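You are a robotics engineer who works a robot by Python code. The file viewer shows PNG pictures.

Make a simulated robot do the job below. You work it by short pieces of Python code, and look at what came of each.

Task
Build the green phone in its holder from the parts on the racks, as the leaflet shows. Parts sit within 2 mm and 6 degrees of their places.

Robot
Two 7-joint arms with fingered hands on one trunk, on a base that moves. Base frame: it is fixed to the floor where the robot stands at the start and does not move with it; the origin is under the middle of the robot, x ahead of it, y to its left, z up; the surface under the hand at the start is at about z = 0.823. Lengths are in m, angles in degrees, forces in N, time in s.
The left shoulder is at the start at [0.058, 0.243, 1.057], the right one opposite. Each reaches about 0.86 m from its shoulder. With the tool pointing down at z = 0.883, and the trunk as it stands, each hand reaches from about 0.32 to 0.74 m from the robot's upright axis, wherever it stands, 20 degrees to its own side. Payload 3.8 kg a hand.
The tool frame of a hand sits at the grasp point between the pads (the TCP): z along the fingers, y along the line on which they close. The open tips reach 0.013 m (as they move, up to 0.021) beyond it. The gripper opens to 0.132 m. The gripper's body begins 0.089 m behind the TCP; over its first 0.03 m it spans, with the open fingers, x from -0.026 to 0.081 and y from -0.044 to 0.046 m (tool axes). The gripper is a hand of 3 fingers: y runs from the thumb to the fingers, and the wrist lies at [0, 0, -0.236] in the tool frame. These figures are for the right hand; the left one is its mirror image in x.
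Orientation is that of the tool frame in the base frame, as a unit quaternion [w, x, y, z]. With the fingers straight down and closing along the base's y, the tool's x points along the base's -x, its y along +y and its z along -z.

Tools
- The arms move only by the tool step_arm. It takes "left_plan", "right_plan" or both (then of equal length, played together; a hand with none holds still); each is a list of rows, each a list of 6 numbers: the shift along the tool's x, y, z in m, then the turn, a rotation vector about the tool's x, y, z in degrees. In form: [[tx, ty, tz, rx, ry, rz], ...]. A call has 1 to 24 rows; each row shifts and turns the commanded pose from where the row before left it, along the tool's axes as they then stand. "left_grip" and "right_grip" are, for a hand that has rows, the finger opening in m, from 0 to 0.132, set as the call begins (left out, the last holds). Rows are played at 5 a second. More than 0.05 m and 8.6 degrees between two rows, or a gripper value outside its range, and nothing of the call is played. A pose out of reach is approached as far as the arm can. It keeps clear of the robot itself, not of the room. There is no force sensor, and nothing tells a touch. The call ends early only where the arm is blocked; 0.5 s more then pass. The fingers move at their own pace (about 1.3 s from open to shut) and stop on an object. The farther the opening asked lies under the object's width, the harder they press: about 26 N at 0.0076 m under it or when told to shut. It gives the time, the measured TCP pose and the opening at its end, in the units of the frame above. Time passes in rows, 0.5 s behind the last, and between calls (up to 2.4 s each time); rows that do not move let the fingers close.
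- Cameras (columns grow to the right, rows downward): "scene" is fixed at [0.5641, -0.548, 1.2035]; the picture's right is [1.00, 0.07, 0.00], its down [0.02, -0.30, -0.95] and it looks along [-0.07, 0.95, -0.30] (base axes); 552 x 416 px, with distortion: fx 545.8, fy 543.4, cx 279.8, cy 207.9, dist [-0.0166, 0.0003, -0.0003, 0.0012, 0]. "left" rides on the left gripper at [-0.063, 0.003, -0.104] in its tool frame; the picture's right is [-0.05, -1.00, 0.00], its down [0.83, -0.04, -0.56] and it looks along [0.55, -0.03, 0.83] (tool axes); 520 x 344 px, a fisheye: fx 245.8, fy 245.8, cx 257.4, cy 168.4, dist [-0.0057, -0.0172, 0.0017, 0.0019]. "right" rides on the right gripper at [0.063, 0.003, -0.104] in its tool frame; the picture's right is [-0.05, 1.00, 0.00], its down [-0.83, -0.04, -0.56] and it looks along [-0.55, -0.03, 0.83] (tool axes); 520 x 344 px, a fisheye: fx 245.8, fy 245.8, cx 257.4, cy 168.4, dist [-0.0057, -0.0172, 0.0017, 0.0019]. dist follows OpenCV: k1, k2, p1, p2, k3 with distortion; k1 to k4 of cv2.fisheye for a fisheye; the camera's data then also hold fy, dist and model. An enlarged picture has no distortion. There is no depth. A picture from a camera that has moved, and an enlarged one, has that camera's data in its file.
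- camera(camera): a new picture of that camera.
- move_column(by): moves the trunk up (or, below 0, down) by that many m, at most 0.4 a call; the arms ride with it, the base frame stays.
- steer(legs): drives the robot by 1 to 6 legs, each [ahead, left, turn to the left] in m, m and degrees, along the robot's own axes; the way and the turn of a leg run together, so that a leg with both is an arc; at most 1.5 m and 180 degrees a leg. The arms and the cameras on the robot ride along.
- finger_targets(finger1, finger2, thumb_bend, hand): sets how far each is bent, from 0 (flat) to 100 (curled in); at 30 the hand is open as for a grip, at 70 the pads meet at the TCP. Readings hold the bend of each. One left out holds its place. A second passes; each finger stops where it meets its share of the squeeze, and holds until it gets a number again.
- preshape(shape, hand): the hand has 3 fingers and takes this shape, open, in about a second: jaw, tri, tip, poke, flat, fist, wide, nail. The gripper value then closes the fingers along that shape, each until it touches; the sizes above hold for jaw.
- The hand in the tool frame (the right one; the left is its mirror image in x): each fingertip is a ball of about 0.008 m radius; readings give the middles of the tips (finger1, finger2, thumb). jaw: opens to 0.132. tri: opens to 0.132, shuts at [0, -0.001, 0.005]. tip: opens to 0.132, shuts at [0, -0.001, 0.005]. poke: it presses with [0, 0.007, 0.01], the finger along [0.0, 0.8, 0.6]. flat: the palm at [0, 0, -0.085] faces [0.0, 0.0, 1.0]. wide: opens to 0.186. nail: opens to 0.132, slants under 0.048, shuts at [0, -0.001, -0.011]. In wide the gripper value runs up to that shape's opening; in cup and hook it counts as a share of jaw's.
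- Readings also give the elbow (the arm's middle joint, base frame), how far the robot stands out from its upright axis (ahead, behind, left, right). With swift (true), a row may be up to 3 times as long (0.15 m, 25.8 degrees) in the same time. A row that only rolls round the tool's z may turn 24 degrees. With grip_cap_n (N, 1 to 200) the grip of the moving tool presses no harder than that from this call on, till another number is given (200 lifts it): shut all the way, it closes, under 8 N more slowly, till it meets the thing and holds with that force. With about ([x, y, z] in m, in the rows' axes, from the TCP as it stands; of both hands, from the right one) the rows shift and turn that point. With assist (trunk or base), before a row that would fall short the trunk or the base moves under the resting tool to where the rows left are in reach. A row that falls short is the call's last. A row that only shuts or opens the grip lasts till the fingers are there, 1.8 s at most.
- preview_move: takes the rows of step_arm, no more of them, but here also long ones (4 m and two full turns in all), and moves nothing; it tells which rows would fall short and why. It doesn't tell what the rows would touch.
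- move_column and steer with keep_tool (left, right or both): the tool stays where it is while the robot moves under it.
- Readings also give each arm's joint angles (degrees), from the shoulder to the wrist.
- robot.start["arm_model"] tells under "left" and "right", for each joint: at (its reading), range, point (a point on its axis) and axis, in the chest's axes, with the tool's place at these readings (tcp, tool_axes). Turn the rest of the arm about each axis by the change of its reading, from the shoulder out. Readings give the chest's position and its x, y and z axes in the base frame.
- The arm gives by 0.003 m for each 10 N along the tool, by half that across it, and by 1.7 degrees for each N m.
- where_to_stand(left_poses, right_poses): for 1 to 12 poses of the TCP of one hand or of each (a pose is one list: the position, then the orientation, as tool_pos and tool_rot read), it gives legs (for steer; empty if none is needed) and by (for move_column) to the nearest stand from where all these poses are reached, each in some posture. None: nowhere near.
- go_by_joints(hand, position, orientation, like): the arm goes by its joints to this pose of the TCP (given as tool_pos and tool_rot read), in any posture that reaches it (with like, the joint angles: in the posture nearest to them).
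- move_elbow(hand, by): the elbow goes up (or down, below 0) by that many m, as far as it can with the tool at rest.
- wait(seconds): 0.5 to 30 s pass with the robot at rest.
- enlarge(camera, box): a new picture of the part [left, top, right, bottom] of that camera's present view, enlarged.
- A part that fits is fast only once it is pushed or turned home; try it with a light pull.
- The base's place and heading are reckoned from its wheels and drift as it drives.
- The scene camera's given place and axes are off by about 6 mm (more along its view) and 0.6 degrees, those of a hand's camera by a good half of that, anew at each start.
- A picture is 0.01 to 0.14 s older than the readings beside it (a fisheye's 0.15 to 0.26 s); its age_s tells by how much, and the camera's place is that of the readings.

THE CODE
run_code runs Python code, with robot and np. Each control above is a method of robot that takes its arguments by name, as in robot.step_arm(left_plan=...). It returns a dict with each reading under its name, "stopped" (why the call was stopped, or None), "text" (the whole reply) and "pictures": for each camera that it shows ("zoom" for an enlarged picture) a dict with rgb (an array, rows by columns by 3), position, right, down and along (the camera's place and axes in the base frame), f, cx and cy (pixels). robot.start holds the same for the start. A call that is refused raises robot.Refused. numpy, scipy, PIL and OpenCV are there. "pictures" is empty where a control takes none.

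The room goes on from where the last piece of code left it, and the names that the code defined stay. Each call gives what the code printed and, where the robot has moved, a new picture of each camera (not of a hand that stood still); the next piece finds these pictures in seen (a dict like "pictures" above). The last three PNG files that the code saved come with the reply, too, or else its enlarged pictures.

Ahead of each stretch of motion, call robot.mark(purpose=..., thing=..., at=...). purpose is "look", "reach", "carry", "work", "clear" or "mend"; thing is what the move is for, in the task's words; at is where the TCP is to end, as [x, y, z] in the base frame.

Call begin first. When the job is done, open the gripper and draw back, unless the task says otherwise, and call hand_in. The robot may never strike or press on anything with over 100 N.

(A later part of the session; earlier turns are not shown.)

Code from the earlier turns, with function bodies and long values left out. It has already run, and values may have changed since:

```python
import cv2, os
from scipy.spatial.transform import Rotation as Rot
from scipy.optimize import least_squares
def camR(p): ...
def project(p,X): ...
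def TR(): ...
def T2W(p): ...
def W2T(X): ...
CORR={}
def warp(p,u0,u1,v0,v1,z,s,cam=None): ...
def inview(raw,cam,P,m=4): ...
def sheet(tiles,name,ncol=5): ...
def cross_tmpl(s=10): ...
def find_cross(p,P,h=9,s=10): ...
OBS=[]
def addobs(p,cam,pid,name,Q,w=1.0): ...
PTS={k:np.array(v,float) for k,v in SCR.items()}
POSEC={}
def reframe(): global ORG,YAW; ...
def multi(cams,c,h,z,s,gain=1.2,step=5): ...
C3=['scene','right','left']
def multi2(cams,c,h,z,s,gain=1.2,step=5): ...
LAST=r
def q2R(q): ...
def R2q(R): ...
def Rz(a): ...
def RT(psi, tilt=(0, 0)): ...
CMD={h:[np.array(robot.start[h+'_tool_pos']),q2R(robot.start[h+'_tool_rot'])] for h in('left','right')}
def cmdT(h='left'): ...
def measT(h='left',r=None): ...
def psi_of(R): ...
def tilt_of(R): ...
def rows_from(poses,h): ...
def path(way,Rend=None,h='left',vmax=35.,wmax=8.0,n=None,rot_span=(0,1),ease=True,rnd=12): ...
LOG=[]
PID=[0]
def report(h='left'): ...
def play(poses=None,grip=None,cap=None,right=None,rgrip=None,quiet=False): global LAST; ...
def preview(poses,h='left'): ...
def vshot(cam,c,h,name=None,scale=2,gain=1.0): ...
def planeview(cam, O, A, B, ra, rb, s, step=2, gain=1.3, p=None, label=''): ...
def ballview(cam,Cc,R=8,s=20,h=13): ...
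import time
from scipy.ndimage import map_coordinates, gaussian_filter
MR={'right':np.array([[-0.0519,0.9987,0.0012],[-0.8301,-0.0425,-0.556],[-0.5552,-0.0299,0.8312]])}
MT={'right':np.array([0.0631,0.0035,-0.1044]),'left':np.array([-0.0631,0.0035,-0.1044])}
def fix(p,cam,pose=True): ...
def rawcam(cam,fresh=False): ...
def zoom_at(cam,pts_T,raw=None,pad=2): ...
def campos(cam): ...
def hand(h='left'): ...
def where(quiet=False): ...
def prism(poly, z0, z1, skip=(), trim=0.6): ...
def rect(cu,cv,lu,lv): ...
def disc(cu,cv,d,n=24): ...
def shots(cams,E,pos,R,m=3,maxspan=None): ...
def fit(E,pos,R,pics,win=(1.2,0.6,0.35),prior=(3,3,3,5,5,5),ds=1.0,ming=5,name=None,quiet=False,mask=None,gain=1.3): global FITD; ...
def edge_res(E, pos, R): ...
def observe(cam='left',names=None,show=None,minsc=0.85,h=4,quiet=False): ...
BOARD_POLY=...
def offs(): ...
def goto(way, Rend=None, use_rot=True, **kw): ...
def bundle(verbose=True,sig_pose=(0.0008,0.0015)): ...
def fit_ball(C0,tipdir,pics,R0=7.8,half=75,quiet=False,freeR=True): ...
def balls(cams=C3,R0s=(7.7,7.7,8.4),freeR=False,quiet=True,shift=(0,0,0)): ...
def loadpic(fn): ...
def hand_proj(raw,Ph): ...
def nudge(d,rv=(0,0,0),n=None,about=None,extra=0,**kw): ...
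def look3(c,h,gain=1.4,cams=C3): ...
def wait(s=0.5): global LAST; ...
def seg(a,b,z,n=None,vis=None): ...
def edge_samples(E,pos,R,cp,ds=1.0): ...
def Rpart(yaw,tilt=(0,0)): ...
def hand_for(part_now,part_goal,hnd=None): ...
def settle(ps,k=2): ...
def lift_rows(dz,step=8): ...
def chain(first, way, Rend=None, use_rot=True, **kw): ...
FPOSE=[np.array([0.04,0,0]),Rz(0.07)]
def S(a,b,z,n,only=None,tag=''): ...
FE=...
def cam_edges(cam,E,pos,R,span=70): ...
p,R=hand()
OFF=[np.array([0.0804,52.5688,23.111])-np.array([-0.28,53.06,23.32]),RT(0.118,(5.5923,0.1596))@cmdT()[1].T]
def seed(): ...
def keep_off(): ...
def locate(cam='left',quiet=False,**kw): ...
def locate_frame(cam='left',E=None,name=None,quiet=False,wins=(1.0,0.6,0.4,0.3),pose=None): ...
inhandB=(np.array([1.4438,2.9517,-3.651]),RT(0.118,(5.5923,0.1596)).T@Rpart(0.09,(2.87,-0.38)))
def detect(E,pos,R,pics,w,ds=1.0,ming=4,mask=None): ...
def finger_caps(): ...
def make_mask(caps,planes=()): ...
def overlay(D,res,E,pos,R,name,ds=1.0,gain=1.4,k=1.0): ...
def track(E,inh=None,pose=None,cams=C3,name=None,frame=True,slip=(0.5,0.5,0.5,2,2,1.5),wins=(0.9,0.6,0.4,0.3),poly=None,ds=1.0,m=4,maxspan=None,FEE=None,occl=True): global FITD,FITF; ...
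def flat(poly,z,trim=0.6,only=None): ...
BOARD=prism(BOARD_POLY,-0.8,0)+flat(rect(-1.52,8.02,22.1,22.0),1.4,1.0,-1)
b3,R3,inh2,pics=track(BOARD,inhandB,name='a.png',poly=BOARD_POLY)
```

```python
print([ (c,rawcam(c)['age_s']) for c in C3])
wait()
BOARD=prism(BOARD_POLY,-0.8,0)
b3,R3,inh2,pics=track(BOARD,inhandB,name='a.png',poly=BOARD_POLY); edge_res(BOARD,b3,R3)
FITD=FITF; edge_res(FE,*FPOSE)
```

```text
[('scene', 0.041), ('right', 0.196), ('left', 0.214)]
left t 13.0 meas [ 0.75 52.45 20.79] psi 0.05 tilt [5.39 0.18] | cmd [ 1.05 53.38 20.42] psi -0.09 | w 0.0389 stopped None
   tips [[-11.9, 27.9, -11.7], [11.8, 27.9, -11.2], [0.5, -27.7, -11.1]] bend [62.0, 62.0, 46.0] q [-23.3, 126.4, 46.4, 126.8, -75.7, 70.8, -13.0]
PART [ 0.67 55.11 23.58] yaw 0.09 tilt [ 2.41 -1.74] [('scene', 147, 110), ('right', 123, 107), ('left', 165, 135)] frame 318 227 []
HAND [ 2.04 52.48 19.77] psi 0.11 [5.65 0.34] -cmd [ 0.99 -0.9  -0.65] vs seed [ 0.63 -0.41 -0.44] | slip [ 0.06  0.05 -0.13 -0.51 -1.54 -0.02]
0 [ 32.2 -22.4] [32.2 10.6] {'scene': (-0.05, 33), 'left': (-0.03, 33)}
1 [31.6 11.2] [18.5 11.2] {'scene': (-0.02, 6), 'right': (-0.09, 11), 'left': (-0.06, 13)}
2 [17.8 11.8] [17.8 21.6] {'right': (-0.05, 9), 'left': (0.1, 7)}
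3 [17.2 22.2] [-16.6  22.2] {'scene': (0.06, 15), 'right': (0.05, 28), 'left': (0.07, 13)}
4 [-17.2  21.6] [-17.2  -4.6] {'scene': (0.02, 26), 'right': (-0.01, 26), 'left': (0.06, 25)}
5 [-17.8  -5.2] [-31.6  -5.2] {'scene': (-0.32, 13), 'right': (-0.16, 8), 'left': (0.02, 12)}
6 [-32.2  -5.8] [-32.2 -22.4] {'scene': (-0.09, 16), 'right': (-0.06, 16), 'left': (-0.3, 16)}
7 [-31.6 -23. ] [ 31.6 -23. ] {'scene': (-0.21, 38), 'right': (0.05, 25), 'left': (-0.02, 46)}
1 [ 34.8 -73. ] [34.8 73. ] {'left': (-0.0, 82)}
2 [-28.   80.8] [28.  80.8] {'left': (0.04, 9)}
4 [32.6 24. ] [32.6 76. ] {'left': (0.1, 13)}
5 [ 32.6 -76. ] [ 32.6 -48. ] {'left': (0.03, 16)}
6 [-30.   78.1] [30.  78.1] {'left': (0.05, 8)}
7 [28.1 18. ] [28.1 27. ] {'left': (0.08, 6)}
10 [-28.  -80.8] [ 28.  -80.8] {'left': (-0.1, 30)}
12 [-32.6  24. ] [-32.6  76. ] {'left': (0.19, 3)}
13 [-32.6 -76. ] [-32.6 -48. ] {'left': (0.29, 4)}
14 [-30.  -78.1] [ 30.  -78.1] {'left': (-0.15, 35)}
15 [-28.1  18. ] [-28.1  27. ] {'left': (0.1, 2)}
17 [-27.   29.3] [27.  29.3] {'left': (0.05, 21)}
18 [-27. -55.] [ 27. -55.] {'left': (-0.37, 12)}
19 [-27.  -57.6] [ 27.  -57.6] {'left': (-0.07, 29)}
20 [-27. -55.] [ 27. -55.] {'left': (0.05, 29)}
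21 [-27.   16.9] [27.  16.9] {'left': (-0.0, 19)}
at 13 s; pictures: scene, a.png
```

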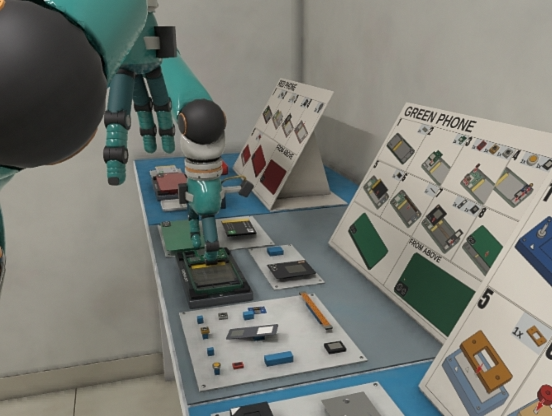

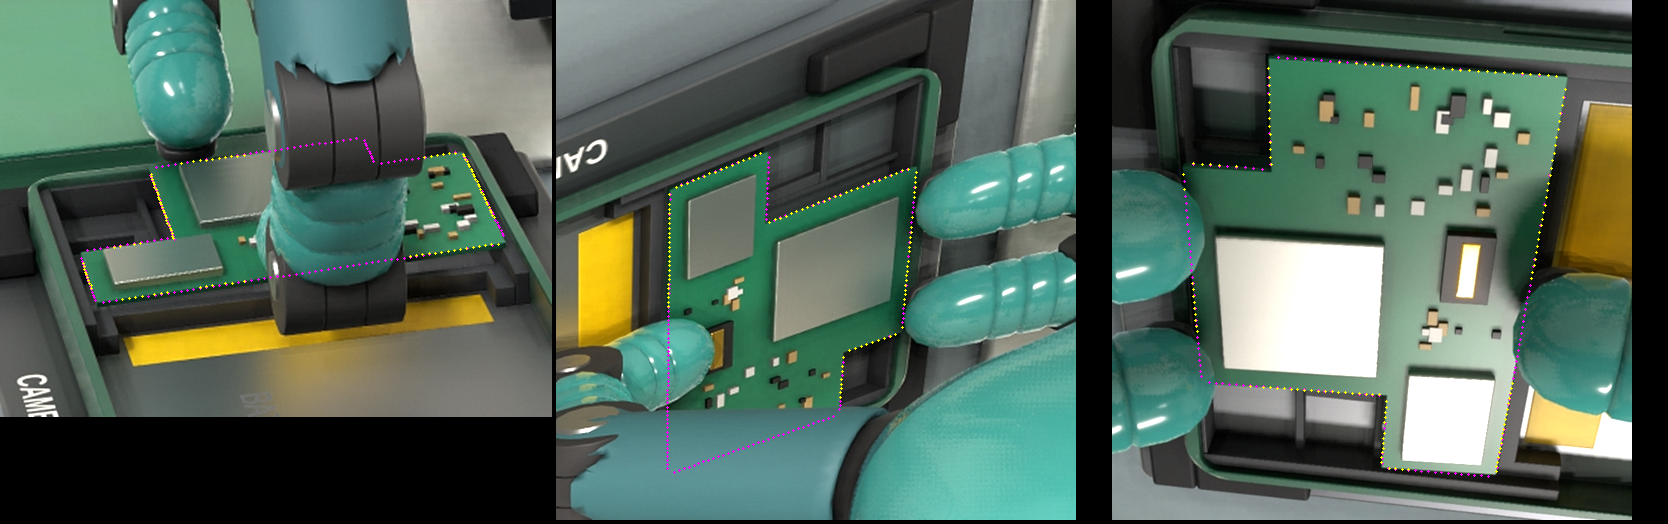

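```python
keep_off()
b3,R3,inhandB,pics=track(BOARD,inh2,poly=BOARD_POLY,wins=(0.5,0.4,0.3)); keep_off()
d=np.array([0,55.47,0])-b3; d[2]=0; print(d)
nudge(d,n=1,extra=4)
b3,R3,inhandB,pics=track(BOARD,inhandB,name='a.png',poly=BOARD_POLY); keep_off(); edge_res(BOARD,b3,R3)
```

```text
PART [ 0.72 55.15 23.48] yaw 0.08 tilt [ 2.36 -1.77] [('scene', 143, 125), ('right', 130, 113), ('left', 160, 136)] frame 404 281 []
HAND [ 2.05 52.53 19.56] psi 0.15 [5.54 0.19] -cmd [ 1.01 -0.85 -0.86] vs seed [ 0.02  0.05 -0.21] | slip [ 0.04 -0.02  0.12  0.05  0.12 -0.03]
[-0.7178  0.3241  0.    ]
left t 14.1 meas [ 0.58 53.16 20.49] psi 0.05 tilt [5.39 0.18] | cmd [ 0.33 53.7  20.42] psi -0.09 | w 0.0389 stopped None
   tips [[-11.9, 27.9, -11.7], [11.8, 27.9, -11.2], [0.5, -27.7, -11.1]] bend [62.0, 62.0, 46.0] q [-23.3, 126.2, 46.3, 126.7, -75.7, 70.9, -13.2]
PART [-0.41 56.04 23.57] yaw 0.01 tilt [ 2.41 -1.84] [('scene', 96, 60), ('right', 107, 76), ('left', 165, 131)] frame 381 271 []
HAND [ 0.79 53.43 19.67] psi 0.08 [5.57 0.18] -cmd [ 0.46 -0.28 -0.76] vs seed [-0.54  0.58  0.11] | slip [ 0.14 -0.   -0.02  0.03 -0.06  0.  ]
0 [ 32.2 -22.4] [32.2 10.6] {'scene': (0.16, 1), 'left': (-0.08, 32)}
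1 [31.6 11.2] [18.5 11.2] {'scene': (-0.13, 5), 'right': (-0.1, 12), 'left': (-0.07, 13)}
2 [17.8 11.8] [17.8 21.6] {'left': (-0.01, 9)}
3 [17.2 22.2] [-16.6  22.2] {'scene': (0.07, 13), 'right': (0.1, 20), 'left': (-0.01, 9)}
4 [-17.2  21.6] [-17.2  -4.6] {'scene': (0.13, 9), 'right': (0.04, 21), 'left': (0.06, 23)}
5 [-17.8  -5.2] [-31.6  -5.2] {'scene': (-0.15, 13), 'right': (-0.18, 12), 'left': (0.04, 13)}
6 [-32.2  -5.8] [-32.2 -22.4] {'scene': (-0.06, 16), 'right': (-0.05, 16), 'left': (-0.28, 16)}
7 [-31.6 -23. ] [ 31.6 -23. ] {'scene': (-0.22, 39), 'right': (0.05, 26), 'left': (-0.02, 50)}
at 14 s; pictures: scene, a.png
```

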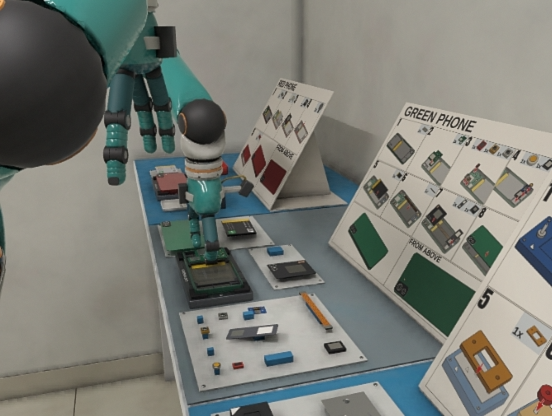

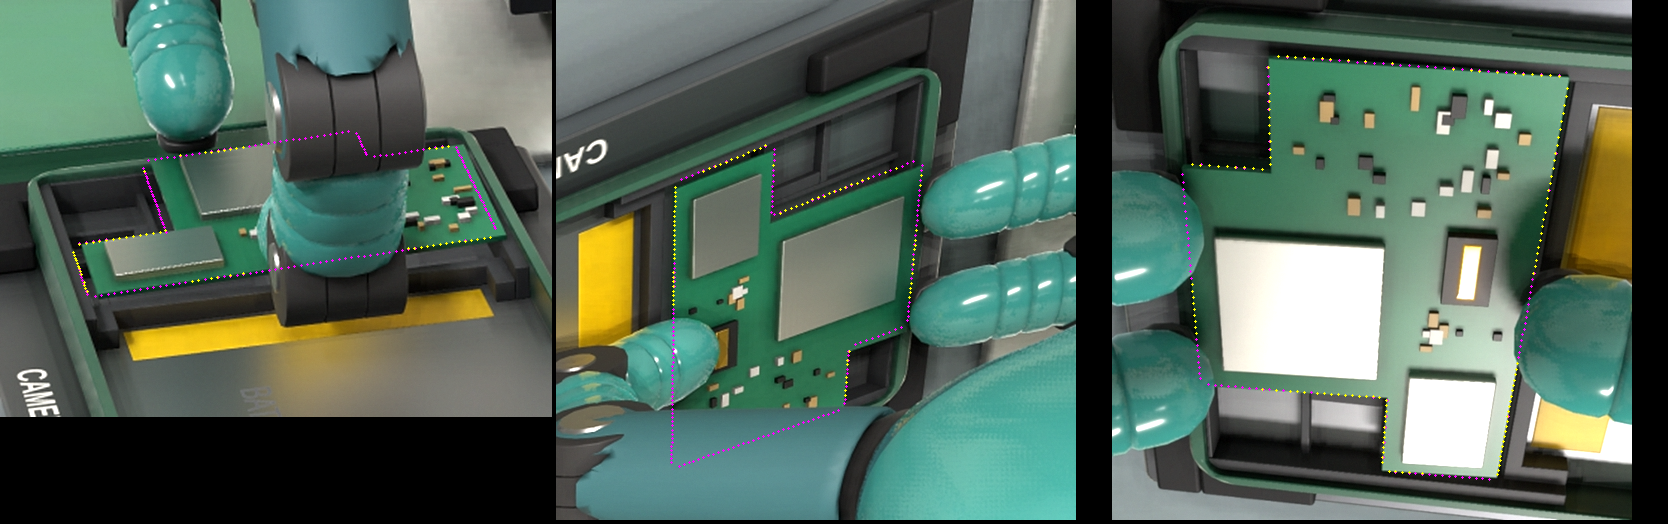

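```python
def profiles(E,pos,R,pics,w,ds=1.0,mask=None,sign=1):
    out=[]
    for p in pics:
        if 'sm' not in p: p['sm']=gaussian_filter(np.sqrt(p['rgb'].astype(np.float32)+8)*16,(0.8,0.8,0))
        q=fix(p,p['cam']); cp=W2T(q['position']); A,Tn,I=edge_samples(E,pos,R,cp,ds)
        if len(A) and 'lim' in p:
            us,vs=p['lim']; k=(A[:,0]>=us[0])&(A[:,0]<us[1])&(A[:,1]>=vs[0])&(A[:,1]<vs[1]); A,Tn,I=A[k],Tn[k],I[k]
        if len(A) and mask is not None: k=mask(cp,pos+A@R.T); A,Tn,I=A[k],Tn[k],I[k]
        if not len(A): continue
        X=pos+A@R.T; uv=project(q,T2W(X)); t=project(q,T2W(X+0.3*Tn@R.T))-uv; t/=np.linalg.norm(t,axis=1,keepdims=True); n=np.c_[-t[:,1],t[:,0]]
        J=np.stack([np.sum((project(q,T2W(X+0.2*e))-uv)*n,1)/0.2 for e in np.eye(3)],1)*sign
        W=int(np.ceil(np.abs(J).sum(1).max()*w))+3; o=np.arange(-W,W+.01,0.5); prof=0
        for dt in(-2,0,2):
            S_=uv[:,None,:]+o[None,:,None]*n[:,None,:]+dt*t[:,None,:]
            prof=prof+np.stack([map_coordinates(p['sm'][...,c],[S_[...,1],S_[...,0]],order=1,mode='nearest') for c in range(3)],-1)/3
        g=np.linalg.norm(prof[:,4:]-prof[:,:-4],axis=2); g=np.sqrt(g/(g.max(1,keepdims=True)+6))**3
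        out.append((J,g,o[2]))
    return out
def vote(PR,w,step=0.12,sig=1.0,zs=None):
    a=np.arange(-w,w+1e-6,step); G=np.stack(np.meshgrid(a,a,a if zs is None else zs,indexing='ij'),-1).reshape(-1,3).astype(np.float32); sc=np.zeros(len(G))
    N=0
    for J,g,o0 in PR:
        idx=np.clip(np.round((G@J.T.astype(np.float32)-o0)/0.5).astype(int),0,g.shape[1]-1); sc+=g[np.arange(len(J))[None,:],idx].sum(1); N+=len(J)
    sc=sc/max(N,1)-0.01*(G**2).sum(1)/sig**2
    return G[sc.argmax()].astype(float),sc.max()
def shift_left(t):
    raw=rawcam('left'); POSEC['left',PID[0]]=POSEC['left',PID[0]]+np.r_[0,0,0,camR(raw)@TR()@t/1000]
def track(E,inh=None,pose=None,cams=C3,name=None,frame=True,slip=(0.5,0.5,0.5,2,2,1.5),wins=(0.4,0.3,0.25),poly=None,ds=1.0,m=4,maxspan=None,FEE=None,occl=True,search=1.4,gain=1.4):
    global FITD,FITF
    x0=locate('left',True); key=('left',PID[0])
    if 'right' in cams: locate('right',True)
    ob=[o for o in OBS if o['cam']=='left' and o['pid']==PID[0]]
    FEE=FEE or FE
    def part(y):
        dR=Rot.from_rotvec(np.radians(y[3:])).as_matrix()
        if inh is None: return pose[0]+y[:3],dR@pose[1]
        p,R=hand(); return p+R@inh[0]+y[:3],dR@R@inh[1]
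    y=np.zeros(6); P,Q=part(y)
    pics=shots(cams,E,P,Q,m=m,maxspan=maxspan) if E else []; fpics=cam_edges('left',FEE,*FPOSE,span=45) if frame else []
    caps=finger_caps() if occl else []; mk=make_mask(caps)
    if search:
        if frame and len(ob)<3:
            PR=profiles(FEE,*FPOSE,fpics,search,1.5,make_mask(caps,[(poly,P,Q)] if poly else []),-1)
            if inh is not None: PR+=profiles(E,P,Q,[p for p in pics if p['cam']!='left'],search,ds,mk)
            t,sc=vote(PR,search); shift_left(t); P,Q=part(y); print('  vote hand',t.round(2),round(sc,2),end='')
        if E: t,sc=vote(profiles(E,P,Q,pics,search,ds,mk),search); y[:3]=t; print('  vote part',t.round(2),round(sc,2))
    x=np.r_[POSEC[key]*1000,y]
    for w in wins:
        POSEC[key]=x[:6]/1000; P,Q=part(x[6:])
        D=detect(E,P,Q,pics,w,ds,mask=mk); DF=detect(FEE,*FPOSE,fpics,w,1.5,mask=make_mask(caps,[(poly,P,Q)] if poly else [])) if frame else []
        def f(y,split=False):
            POSEC[key]=y[:6]/1000; P,Q=part(y[6:])
            r=[np.sum((project(fix(p,p['cam']),T2W(P+A@Q.T))-U)*n,1)/ppm for q,A,U,n,ppm,I,p in D]
            rf=[np.sum((project(fix(p,'left'),T2W(FPOSE[0]+A@FPOSE[1].T))-U)*n,1)/ppm for q,A,U,n,ppm,I,p in DF]
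            if split: return r,rf
            e=[np.cross(Rot.from_rotvec(CORR['left'][0]+y[:3]/1000).apply(o['R']@(T2W(PTS[o['name']])-o['pos'])-CORR['left'][1]-y[3:6]/1000),o['d'])*1000/0.03 for o in ob]
            return np.r_[np.concatenate(r+[np.zeros(0)])/0.09,np.concatenate(rf+[np.zeros(0)])/0.12,np.ravel(e),(y[:3]/1000-x0[:3])/0.001,(y[3:6]/1000-x0[3:])/0.0007,y[6:]/np.array(slip)]
        k=12+3*len(ob)
        def rho(z):
            out=np.vstack([np.log1p(z),1/(1+z),-1/(1+z)**2]); out[0,-k:]=z[-k:]; out[1,-k:]=1; out[2,-k:]=0; return out
        x=least_squares(f,x,loss=rho,f_scale=max(1.,w/0.2)).x
    r,rf=f(x,True); P,Q=part(x[6:]); FITD=(D,r); p,R=hand(); c,Rc=cmdT()
    yaw=np.degrees(np.arctan2(Q[1,0],Q[0,0])); tl=np.degrees(Rot.from_matrix(Q@Rz(-yaw)).as_rotvec())[:2]
    print('PART',P.round(2),'yaw %.2f'%yaw,'tilt',tl.round(2),[(d[6]['cam'],len(a),int((np.abs(a)<0.12).sum())) for d,a in zip(D,r)],'frame',sum(map(len,rf)),sum(int((np.abs(a)<0.12).sum()) for a in rf),[o['name'] for o in ob])
    print('HAND',p.round(2),'psi %.2f'%psi_of(R),tilt_of(R).round(2),'-cmd',(p-c).round(2),'vs seed',(p-c-OFF[0]).round(2),'| slip',x[6:].round(2))
    if name and D: overlay(D,r,E,P,Q,name,ds,gain=gain)
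    FITF=(DF,rf)
    return P,Q,(R.T@(P-p),R.T@Q),pics
t0=time.time()
b3,R3,inhandB,pics=track(BOARD,inhandB,name='a.png',poly=BOARD_POLY); keep_off(); edge_res(BOARD,b3,R3); print(time.time()-t0)
sheet([planeview(c,[0,55,22.5],[1,0,0],[0,-1,0],(-38,38),(-28,30),8,step=5,gain=1.6) for c in C3],'b.png',3)
```

```text
vote hand [-0.08 -0.08 -0.08] 0.4  vote part [ 1.36 -0.08  0.16] 0.53
PART [ 0.97 56.01 23.6 ] yaw 0.03 tilt [ 2.43 -1.67] [('scene', 143, 121), ('right', 126, 101), ('left', 118, 109)] frame 358 281 []
HAND [ 0.82 53.45 19.73] psi 0.08 [5.58 0.13] -cmd [ 0.49 -0.26 -0.69] vs seed [0.03 0.02 0.06] | slip [ 1.35 -0.05 -0.03  0.    0.21  0.03]
0 [ 32.2 -22.4] [32.2 10.6] {'scene': (-0.04, 33), 'left': (0.04, 26)}
1 [31.6 11.2] [18.5 11.2] {'scene': (-0.02, 6), 'right': (-0.05, 10), 'left': (-0.04, 12)}
2 [17.8 11.8] [17.8 21.6] {'right': (-0.06, 9), 'left': (0.06, 7)}
3 [17.2 22.2] [-16.6  22.2] {'scene': (-0.13, 11), 'right': (0.09, 28), 'left': (0.05, 13)}
4 [-17.2  21.6] [-17.2  -4.6] {'scene': (0.01, 26), 'right': (0.05, 26)}
5 [-17.8  -5.2] [-31.6  -5.2] {'scene': (-0.41, 13), 'right': (-0.19, 13), 'left': (0.05, 12)}
6 [-32.2  -5.8] [-32.2 -22.4] {'scene': (-0.05, 16), 'right': (-0.06, 16)}
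7 [-31.6 -23. ] [ 31.6 -23. ] {'scene': (-0.1, 38), 'right': (0.05, 24), 'left': (0.01, 48)}
23.221335649490356
at 14 s; pictures: a.png, b.png
```

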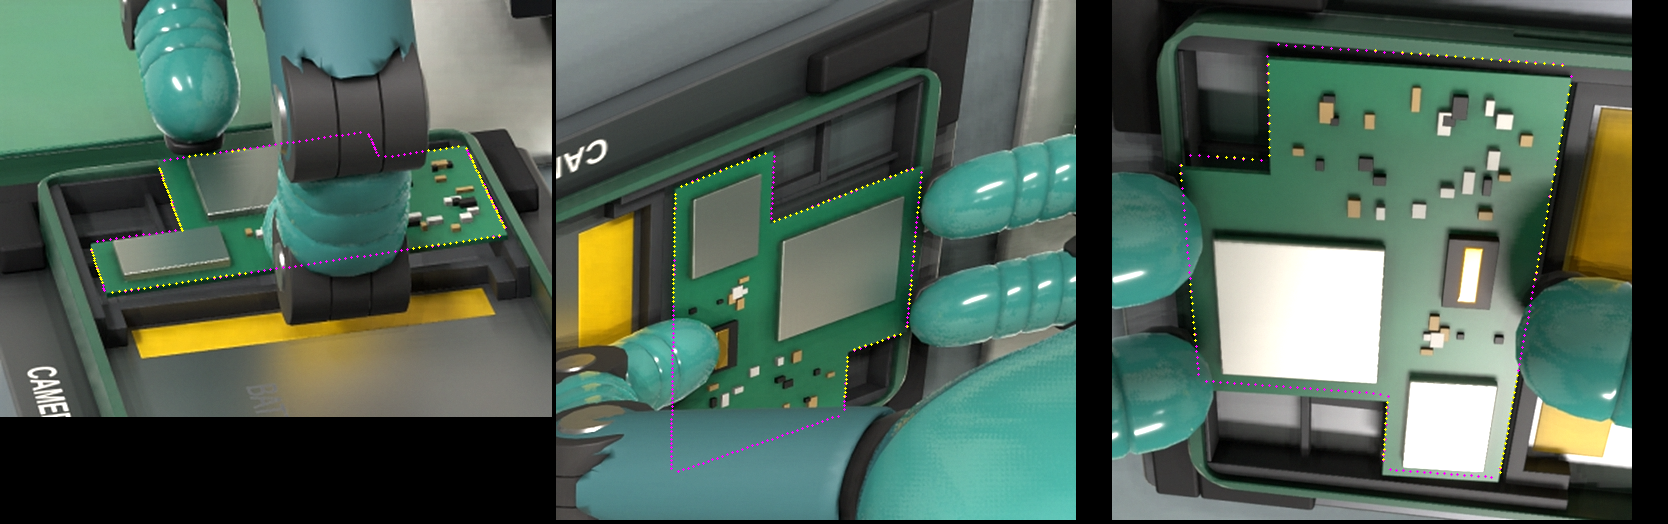

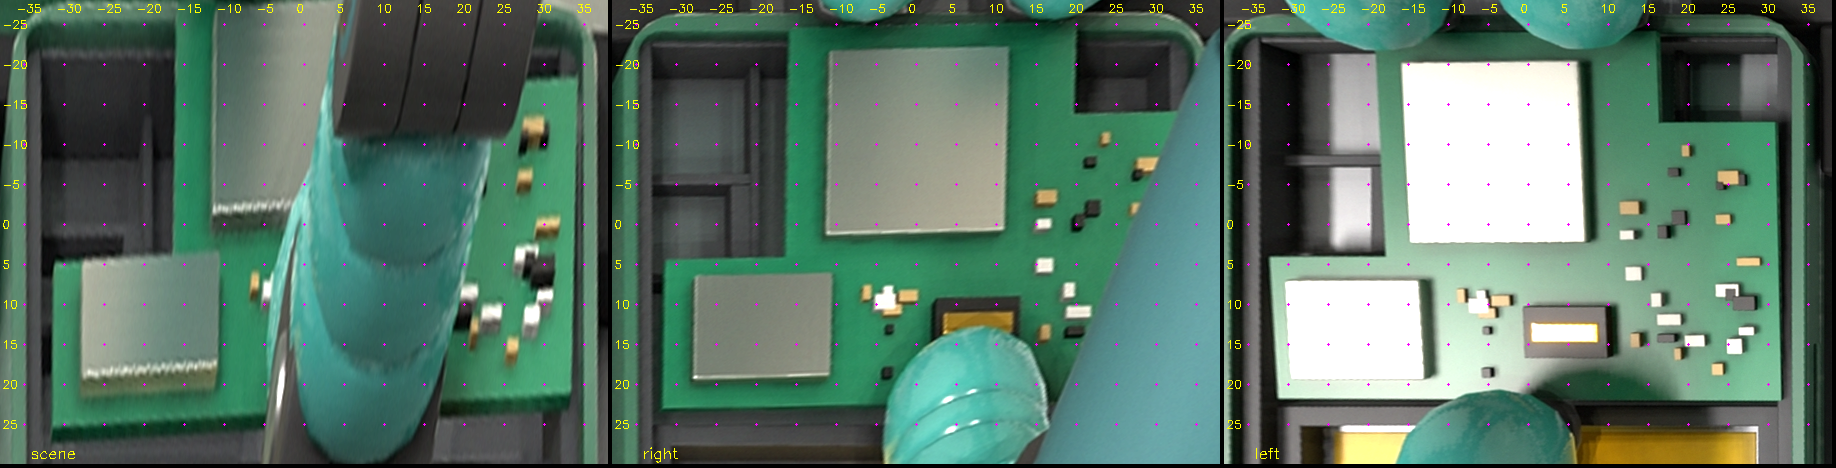

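```python
AM=robot.start['arm_model']['left']
def fk(q,chest_p,chest_ax,jac=False):
    Rm=np.eye(3); t=np.zeros(3); ax=[];pt=[]
    for a,pn,q0,qi in zip(AM['axis'],AM['point'],AM['at'],q):
        a=np.array(a)/np.linalg.norm(a); pn=np.array(pn); ax.append(Rm@a); pt.append(Rm@pn+t)
        Ri=Rot.from_rotvec(a*np.radians(qi-q0)).as_matrix(); t=t+Rm@(pn-Ri@pn); Rm=Rm@Ri
    Cx=np.array(chest_ax).T; P=Rm@np.array(AM['tcp'])+t; R=Cx@Rm@np.array(AM['tool_axes']).T
    Pt=W2T(Cx@P+chest_p); R=TR().T@R
    if not jac: return Pt,R
    M=TR().T@Cx; J=np.array([np.r_[M@np.cross(a,P-pn)*1000*np.pi/180,M@a] for a,pn in zip(ax,pt)]).T
    return Pt,R,J
def rd(L): return L['left_joint angles'],np.array(L['chest position']),L['chest axes']
for pid,cm,L in LOG:
    P,R=fk(*rd(L)); print(pid,'cmd',W2T(cm['left'][0]).round(2),'read',W2T(L['left_tool_pos']).round(2),'fk',P.round(2),L['left_joint angles'],L['chest position'],L['chest axes'][0],L['robot x, y, heading'],L['left_elbow'])
P,R,J=fk(*rd(LAST),jac=True); print(J.round(2))
b3,R3,inh_,pics=track(BOARD,(np.array([1.33,2.96,-3.66]),inhandB[1]),poly=BOARD_POLY,search=2.0)
```

```text
1 cmd [121.28  77.04  55.36] read [121.02  78.54  54.79] fk [121.16  79.33  55.86] [-32.9, 127.0, 54.7, 99.1, -67.7, 74.2, -125.3] [0.0436, 0.0004, 1.0642] [0.8847, 0.0, -0.4662] [-0.0022, -0.0017, 0.2] [0.2148, 0.4948, 1.1833]
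2 cmd [122.46  69.55  14.2 ] read [121.8   70.13  14.99] fk [122.38  70.12  13.11] [-35.1, 131.3, 48.7, 99.0, -66.9, 65.3, -34.7] [0.043, -0.0002, 1.0645] [0.8864, 0.0, -0.4629] [-0.0022, -0.0017, 0.2] [0.2335, 0.48, 1.1841]
3 cmd [120.56  68.95   9.2 ] read [121.13  69.2   10.39] fk [120.47  68.9    8.94] [-35.4, 131.4, 48.5, 99.6, -67.3, 64.5, -34.4] [0.0431, -0.0002, 1.0645] [0.8864, 0.0, -0.4629] [-0.0022, -0.0017, 0.2] [0.234, 0.4836, 1.1863]
5 cmd [120.63  67.85   9.2 ] read [121.4   67.39  10.39] fk [120.58  67.92   8.64] [-35.5, 131.7, 48.5, 99.4, -67.1, 64.5, -34.4] [0.043, -0.0002, 1.0645] [0.8865, 0.0, -0.4628] [-0.0022, -0.0017, 0.2] [0.2352, 0.4814, 1.1863]
6 cmd [-0.28 53.06 23.32] read [-1.1  52.94 25.29] fk [-1.22 52.98 24.83] [-22.8, 126.0, 46.7, 127.1, -75.3, 71.5, -12.9] [0.0434, 0.0001, 1.0625] [0.8837, 0.0, -0.4681] [-0.0022, -0.0017, 0.2] [0.2052, 0.4956, 1.195]
7 cmd [ 1.05 53.38 20.42] read [ 0.78 52.55 20.79] fk [ 0.92 53.22 21.03] [-23.4, 126.4, 46.4, 126.7, -75.7, 70.8, -13.0] [0.0434, -0.0, 1.0625] [0.8837, 0.0, -0.4681] [-0.0022, -0.0017, 0.2] [0.2072, 0.4941, 1.1923]
9 cmd [ 0.33 53.7  20.42] read [ 0.58 53.16 20.49] fk [ 1.1  54.13 21.14] [-23.3, 126.2, 46.3, 126.7, -75.7, 70.9, -13.2] [0.0435, -0.0, 1.0625] [0.8837, 0.0, -0.4681] [-0.0022, -0.0017, 0.2] [0.2038, 0.4941, 1.1937]
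[[ 3.14 -0.29  1.94 -6.39 -3.79 -0.95 -0.  ]
 [-3.25 -1.9  -4.86 -0.42 -0.9   3.99 -0.  ]
 [ 4.9   0.04  4.13 -1.39 -0.06  0.38 -0.  ]
 [-0.47  0.64 -0.64  0.16 -0.22  0.97  0.  ]
 [-0.84 -0.11 -0.63  0.45  0.89  0.23 -0.09]
 [-0.26 -0.76 -0.44 -0.88  0.41  0.02  1.  ]]
  vote hand [ 1.48 -0.08 -0.2 ] 0.42  vote part [0.04 0.04 0.04] 0.55
PART [ 1.   56.07 23.54] yaw 0.07 tilt [ 2.4  -1.72] [('scene', 142, 121), ('right', 126, 100), ('left', 154, 127)] frame 364 279 []
HAND [ 2.36 53.45 19.74] psi 0.16 [5.59 0.09] -cmd [ 2.03 -0.26 -0.69] vs seed [ 1.54 -0.    0.01] | slip [-0.03  0.03 -0.13 -0.04 -0.01 -0.04]
at 14 s; pictures: 737_zoom.png, 738_zoom.png, 739_zoom.png
```

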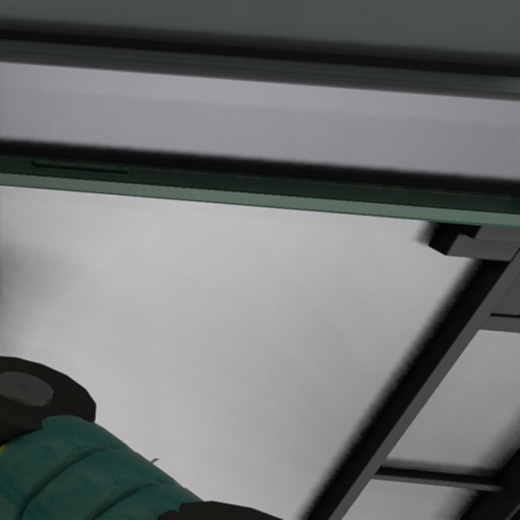

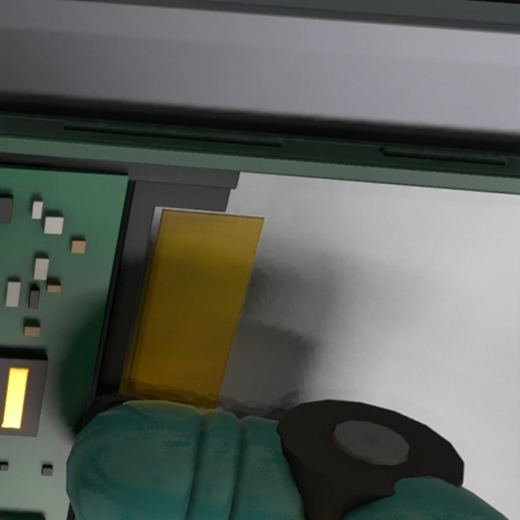

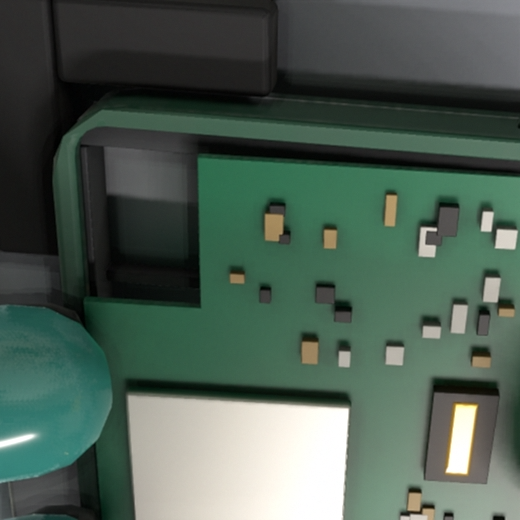

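```python
keep_off(); inhandB=inh_
HIST=[(9,W2T(CMD['left'][0]),hand()[0],LAST['left_joint angles'])]
def hist():
    HIST.append((PID[0],W2T(CMD['left'][0]),hand()[0],LAST['left_joint angles'])); a,b=HIST[-2:]
    print('cmd step',(b[1]-a[1]).round(2),'true step',(b[2]-a[2]).round(2),'dq',(np.array(b[3])-a[3]).round(1))
nudge([-1.05,-0.58,0],n=1,extra=4)
b3,R3,inhandB,pics=track(BOARD,inhandB,name='a.png',poly=BOARD_POLY,search=1.8); keep_off(); hist()
```

```text
left t 15.2 meas [-0.79 52.07 20.79] psi 0.05 tilt [5.39 0.18] | cmd [-0.72 53.12 20.42] psi -0.09 | w 0.039 stopped None
   tips [[-11.9, 27.9, -11.7], [11.8, 27.9, -11.2], [0.5, -27.7, -11.1]] bend [62.0, 62.0, 46.0] q [-23.2, 126.3, 46.4, 127.0, -75.7, 70.8, -12.9]
  vote hand [-0.12 -0.12 -0.  ] 0.41  vote part [-0.12 -0.   -0.  ] 0.58
PART [-0.24 55.35 23.59] yaw 0.08 tilt [ 2.37 -1.54] [('scene', 145, 104), ('right', 130, 89), ('left', 158, 147)] frame 398 313 []
HAND [ 1.17 52.73 19.75] psi 0.16 [5.62 0.04] -cmd [ 1.89 -0.39 -0.67] vs seed [-0.14 -0.13  0.02] | slip [-0.04 -0.    0.04 -0.06  0.23  0.02]
cmd step [-1.05 -0.58  0.  ] true step [-1.19 -0.71  0.02] dq [ 0.1  0.1  0.1  0.3  0.  -0.1  0.3]
at 15 s; pictures: scene, a.png
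```

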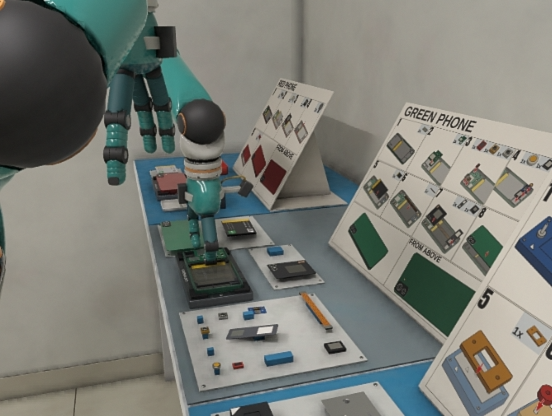

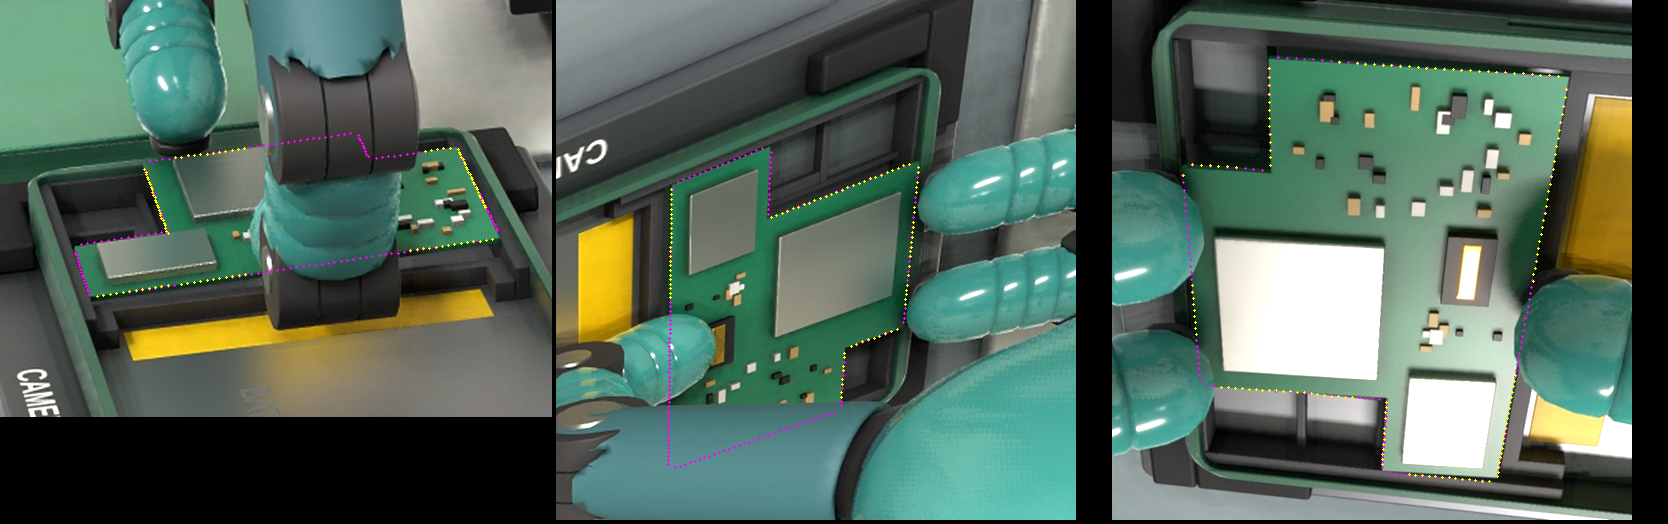

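```python
robot.mark(purpose='clear',thing='main board',at=LAST['left_tool_pos'])
nudge([0,0,0],n=1,extra=3,grip=45)
b4,R4,_,pics=track(BOARD,pose=(np.array([0,55.45,17.1]),Rz(0.07)),name='a.png',poly=BOARD_POLY,slip=(2,2,2,3,3,2)); keep_off(); hist()
vshot('scene',[0,55,20],(38,25,5),'b.png',gain=1.6)
```

```text
left t 16.8 meas [-0.75 52.17 20.79] psi 0.05 tilt [5.39 0.18] | cmd [-0.72 53.12 20.42] psi -0.09 | w 0.0422 stopped None
   tips [[-11.8, 29.9, -10.9], [12.8, 29.6, -11.2], [0.4, -31.7, -12.5]] bend [60.0, 60.0, 42.0] q [-23.2, 126.3, 46.4, 127.0, -75.7, 70.9, -12.9]
  vote hand [0.04 0.16 0.16] 0.36  vote part [-0.2   0.04  0.28] 0.37
PART [-0.28 55.55 17.33] yaw 0.00 tilt [-0.1  -0.16] [('scene', 95, 70), ('right', 84, 82), ('left', 161, 151)] frame 451 330 []
HAND [ 1.14 52.87 19.74] psi 0.14 [5.56 0.09] -cmd [ 1.86 -0.25 -0.68] vs seed [-0.04  0.14 -0.01] | slip [-0.28  0.1   0.23 -0.09 -0.16 -0.07]
cmd step [0. 0. 0.] true step [-0.04  0.14 -0.01] dq [0.  0.  0.  0.  0.  0.1 0. ]
at 17 s; pictures: scene, left, a.png, b.png
```

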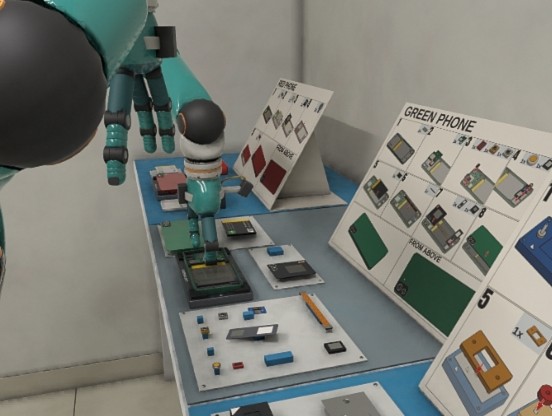

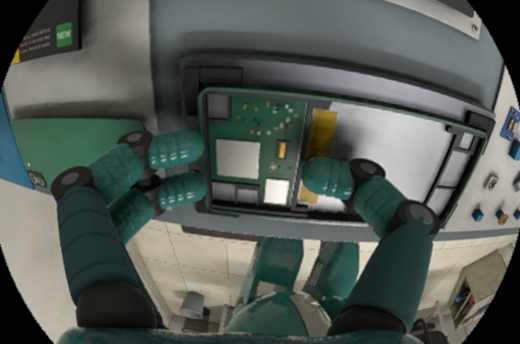

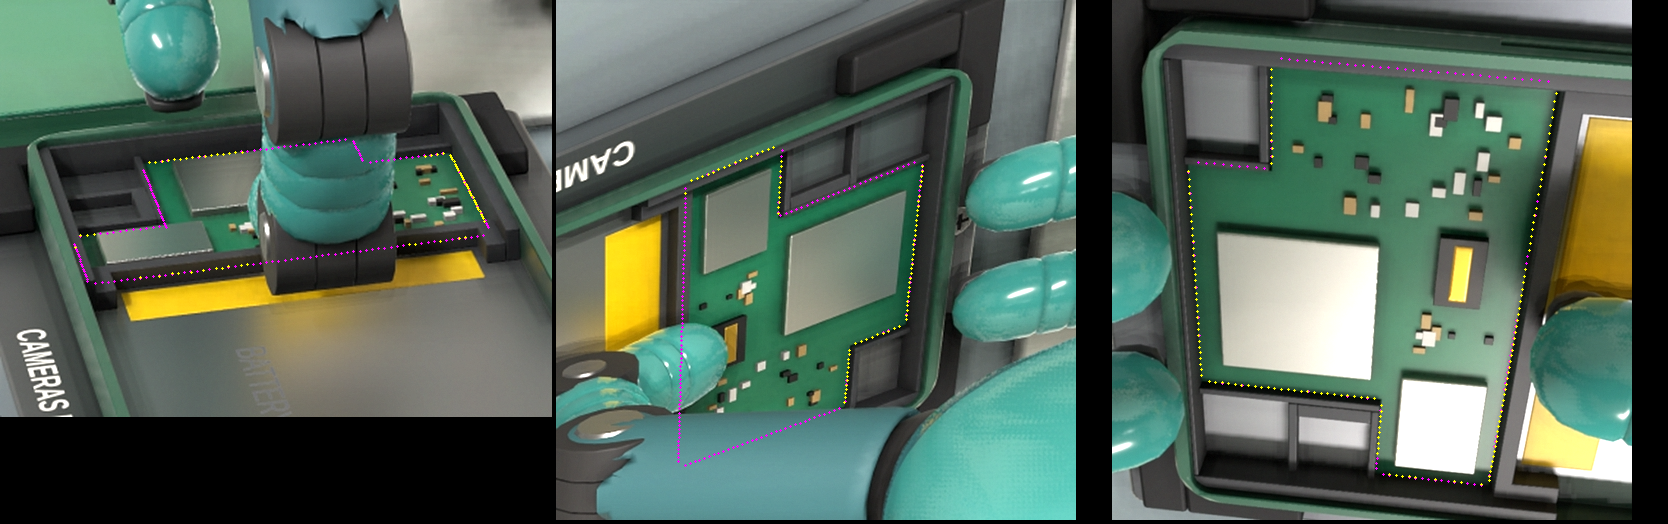

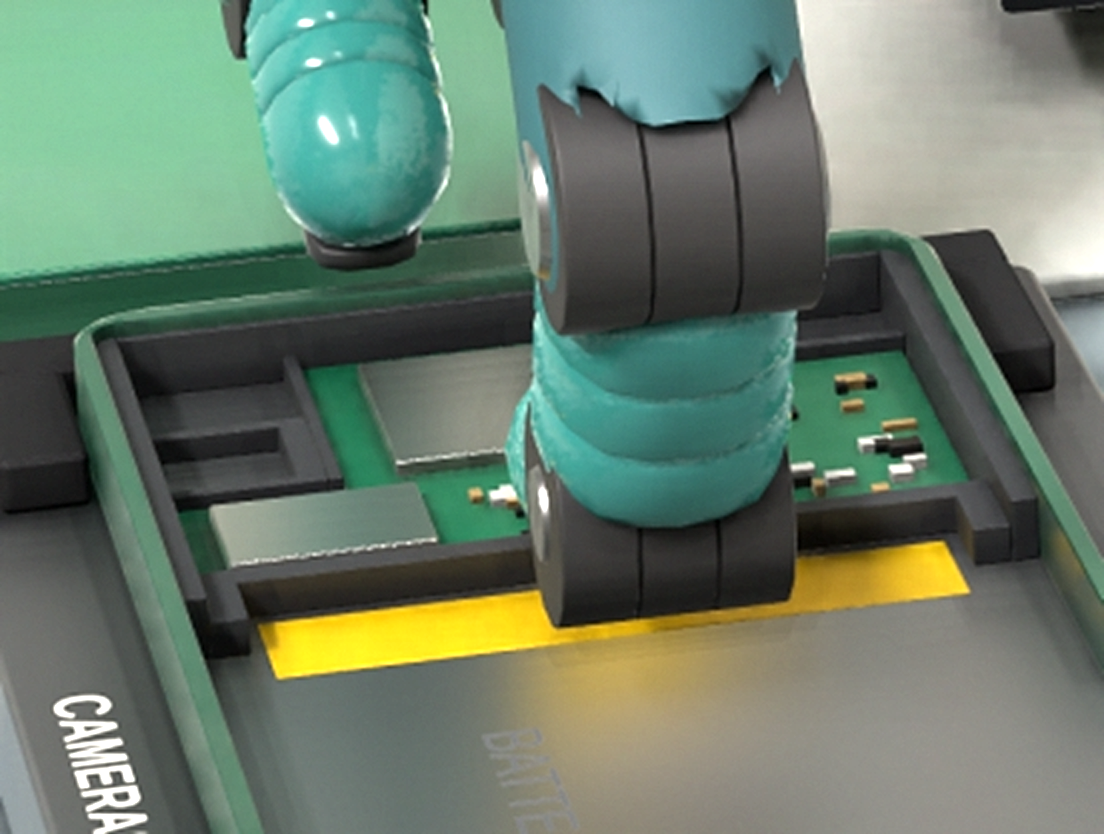

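```python
robot.mark(purpose='work',thing='main board',at=T2W([-0.5,86,13]).round(4).tolist())
ps=goto([[1,53,23],[-0.5,86,23],[-0.5,86,16.5]],RT(0.1,(0,0)),vmax=12,rot_span=(0.1,0.8),rnd=5)
ps=chain(ps,[[-0.5,86,12.5]],vmax=2.5); ps=settle(ps,4); print(len(ps))
play(ps)
b5,R5,_,pics=track(BOARD,pose=(b4,R4),slip=(2,2,2,3,3,2),search=2.0); hist(); B=balls(freeR=True)
look3([0,58,22],(20,20,6))
```

```text
10
left t 19.0 meas [-2.01 86.2  15.19] psi 0.18 tilt [-0.49 -0.14] | cmd [-2.36 86.25 13.18] psi -0.14 | w 0.0436 stopped None
   tips [[-11.8, 29.9, -10.9], [12.8, 29.6, -11.2], [0.3, -31.0, -13.1]] bend [60.0, 60.0, 42.0] q [-21.2, 112.9, 44.3, 129.7, -79.6, 72.2, -19.3]
  vote hand [-0.56 -0.44  1.96] 0.31  vote part [ 0.64 -1.04 -1.76] 0.25
PART [ 0.43 54.72 15.65] yaw -0.14 tilt [ 0.23 -0.17] [('scene', 118, 112), ('right', 41, 29), ('left', 119, 94)] frame 458 281 []
HAND [-1.33 85.34 13.89] psi 0.20 [-0.16 -0.07] -cmd [ 1.03 -0.91  0.71] vs seed [-0.83 -0.66  1.39] | slip [ 0.71 -0.83 -1.68  0.33 -0.01 -0.15]
cmd step [-1.64 33.13 -7.24] true step [-2.47 32.47 -5.85] dq [  2.  -13.4  -2.1   2.7  -3.9   1.3  -6.4]
f1 table [  9.66 117.33  25.29] hand [-11.11  31.91 -11.47] R 7.34 read [-11.8  29.9 -10.9]
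f2 table [-13.23 117.32  24.96] hand [ 11.78  31.99 -11.17] R 7.53 read [ 12.8  29.6 -11.2]
th table [-1.76 56.86 27.95] hand [  0.51 -28.52 -13.98] R 8.29 read [  0.3 -31.  -13.1]
at 19 s; pictures: scene, left, a.png, b.png, c.png
```

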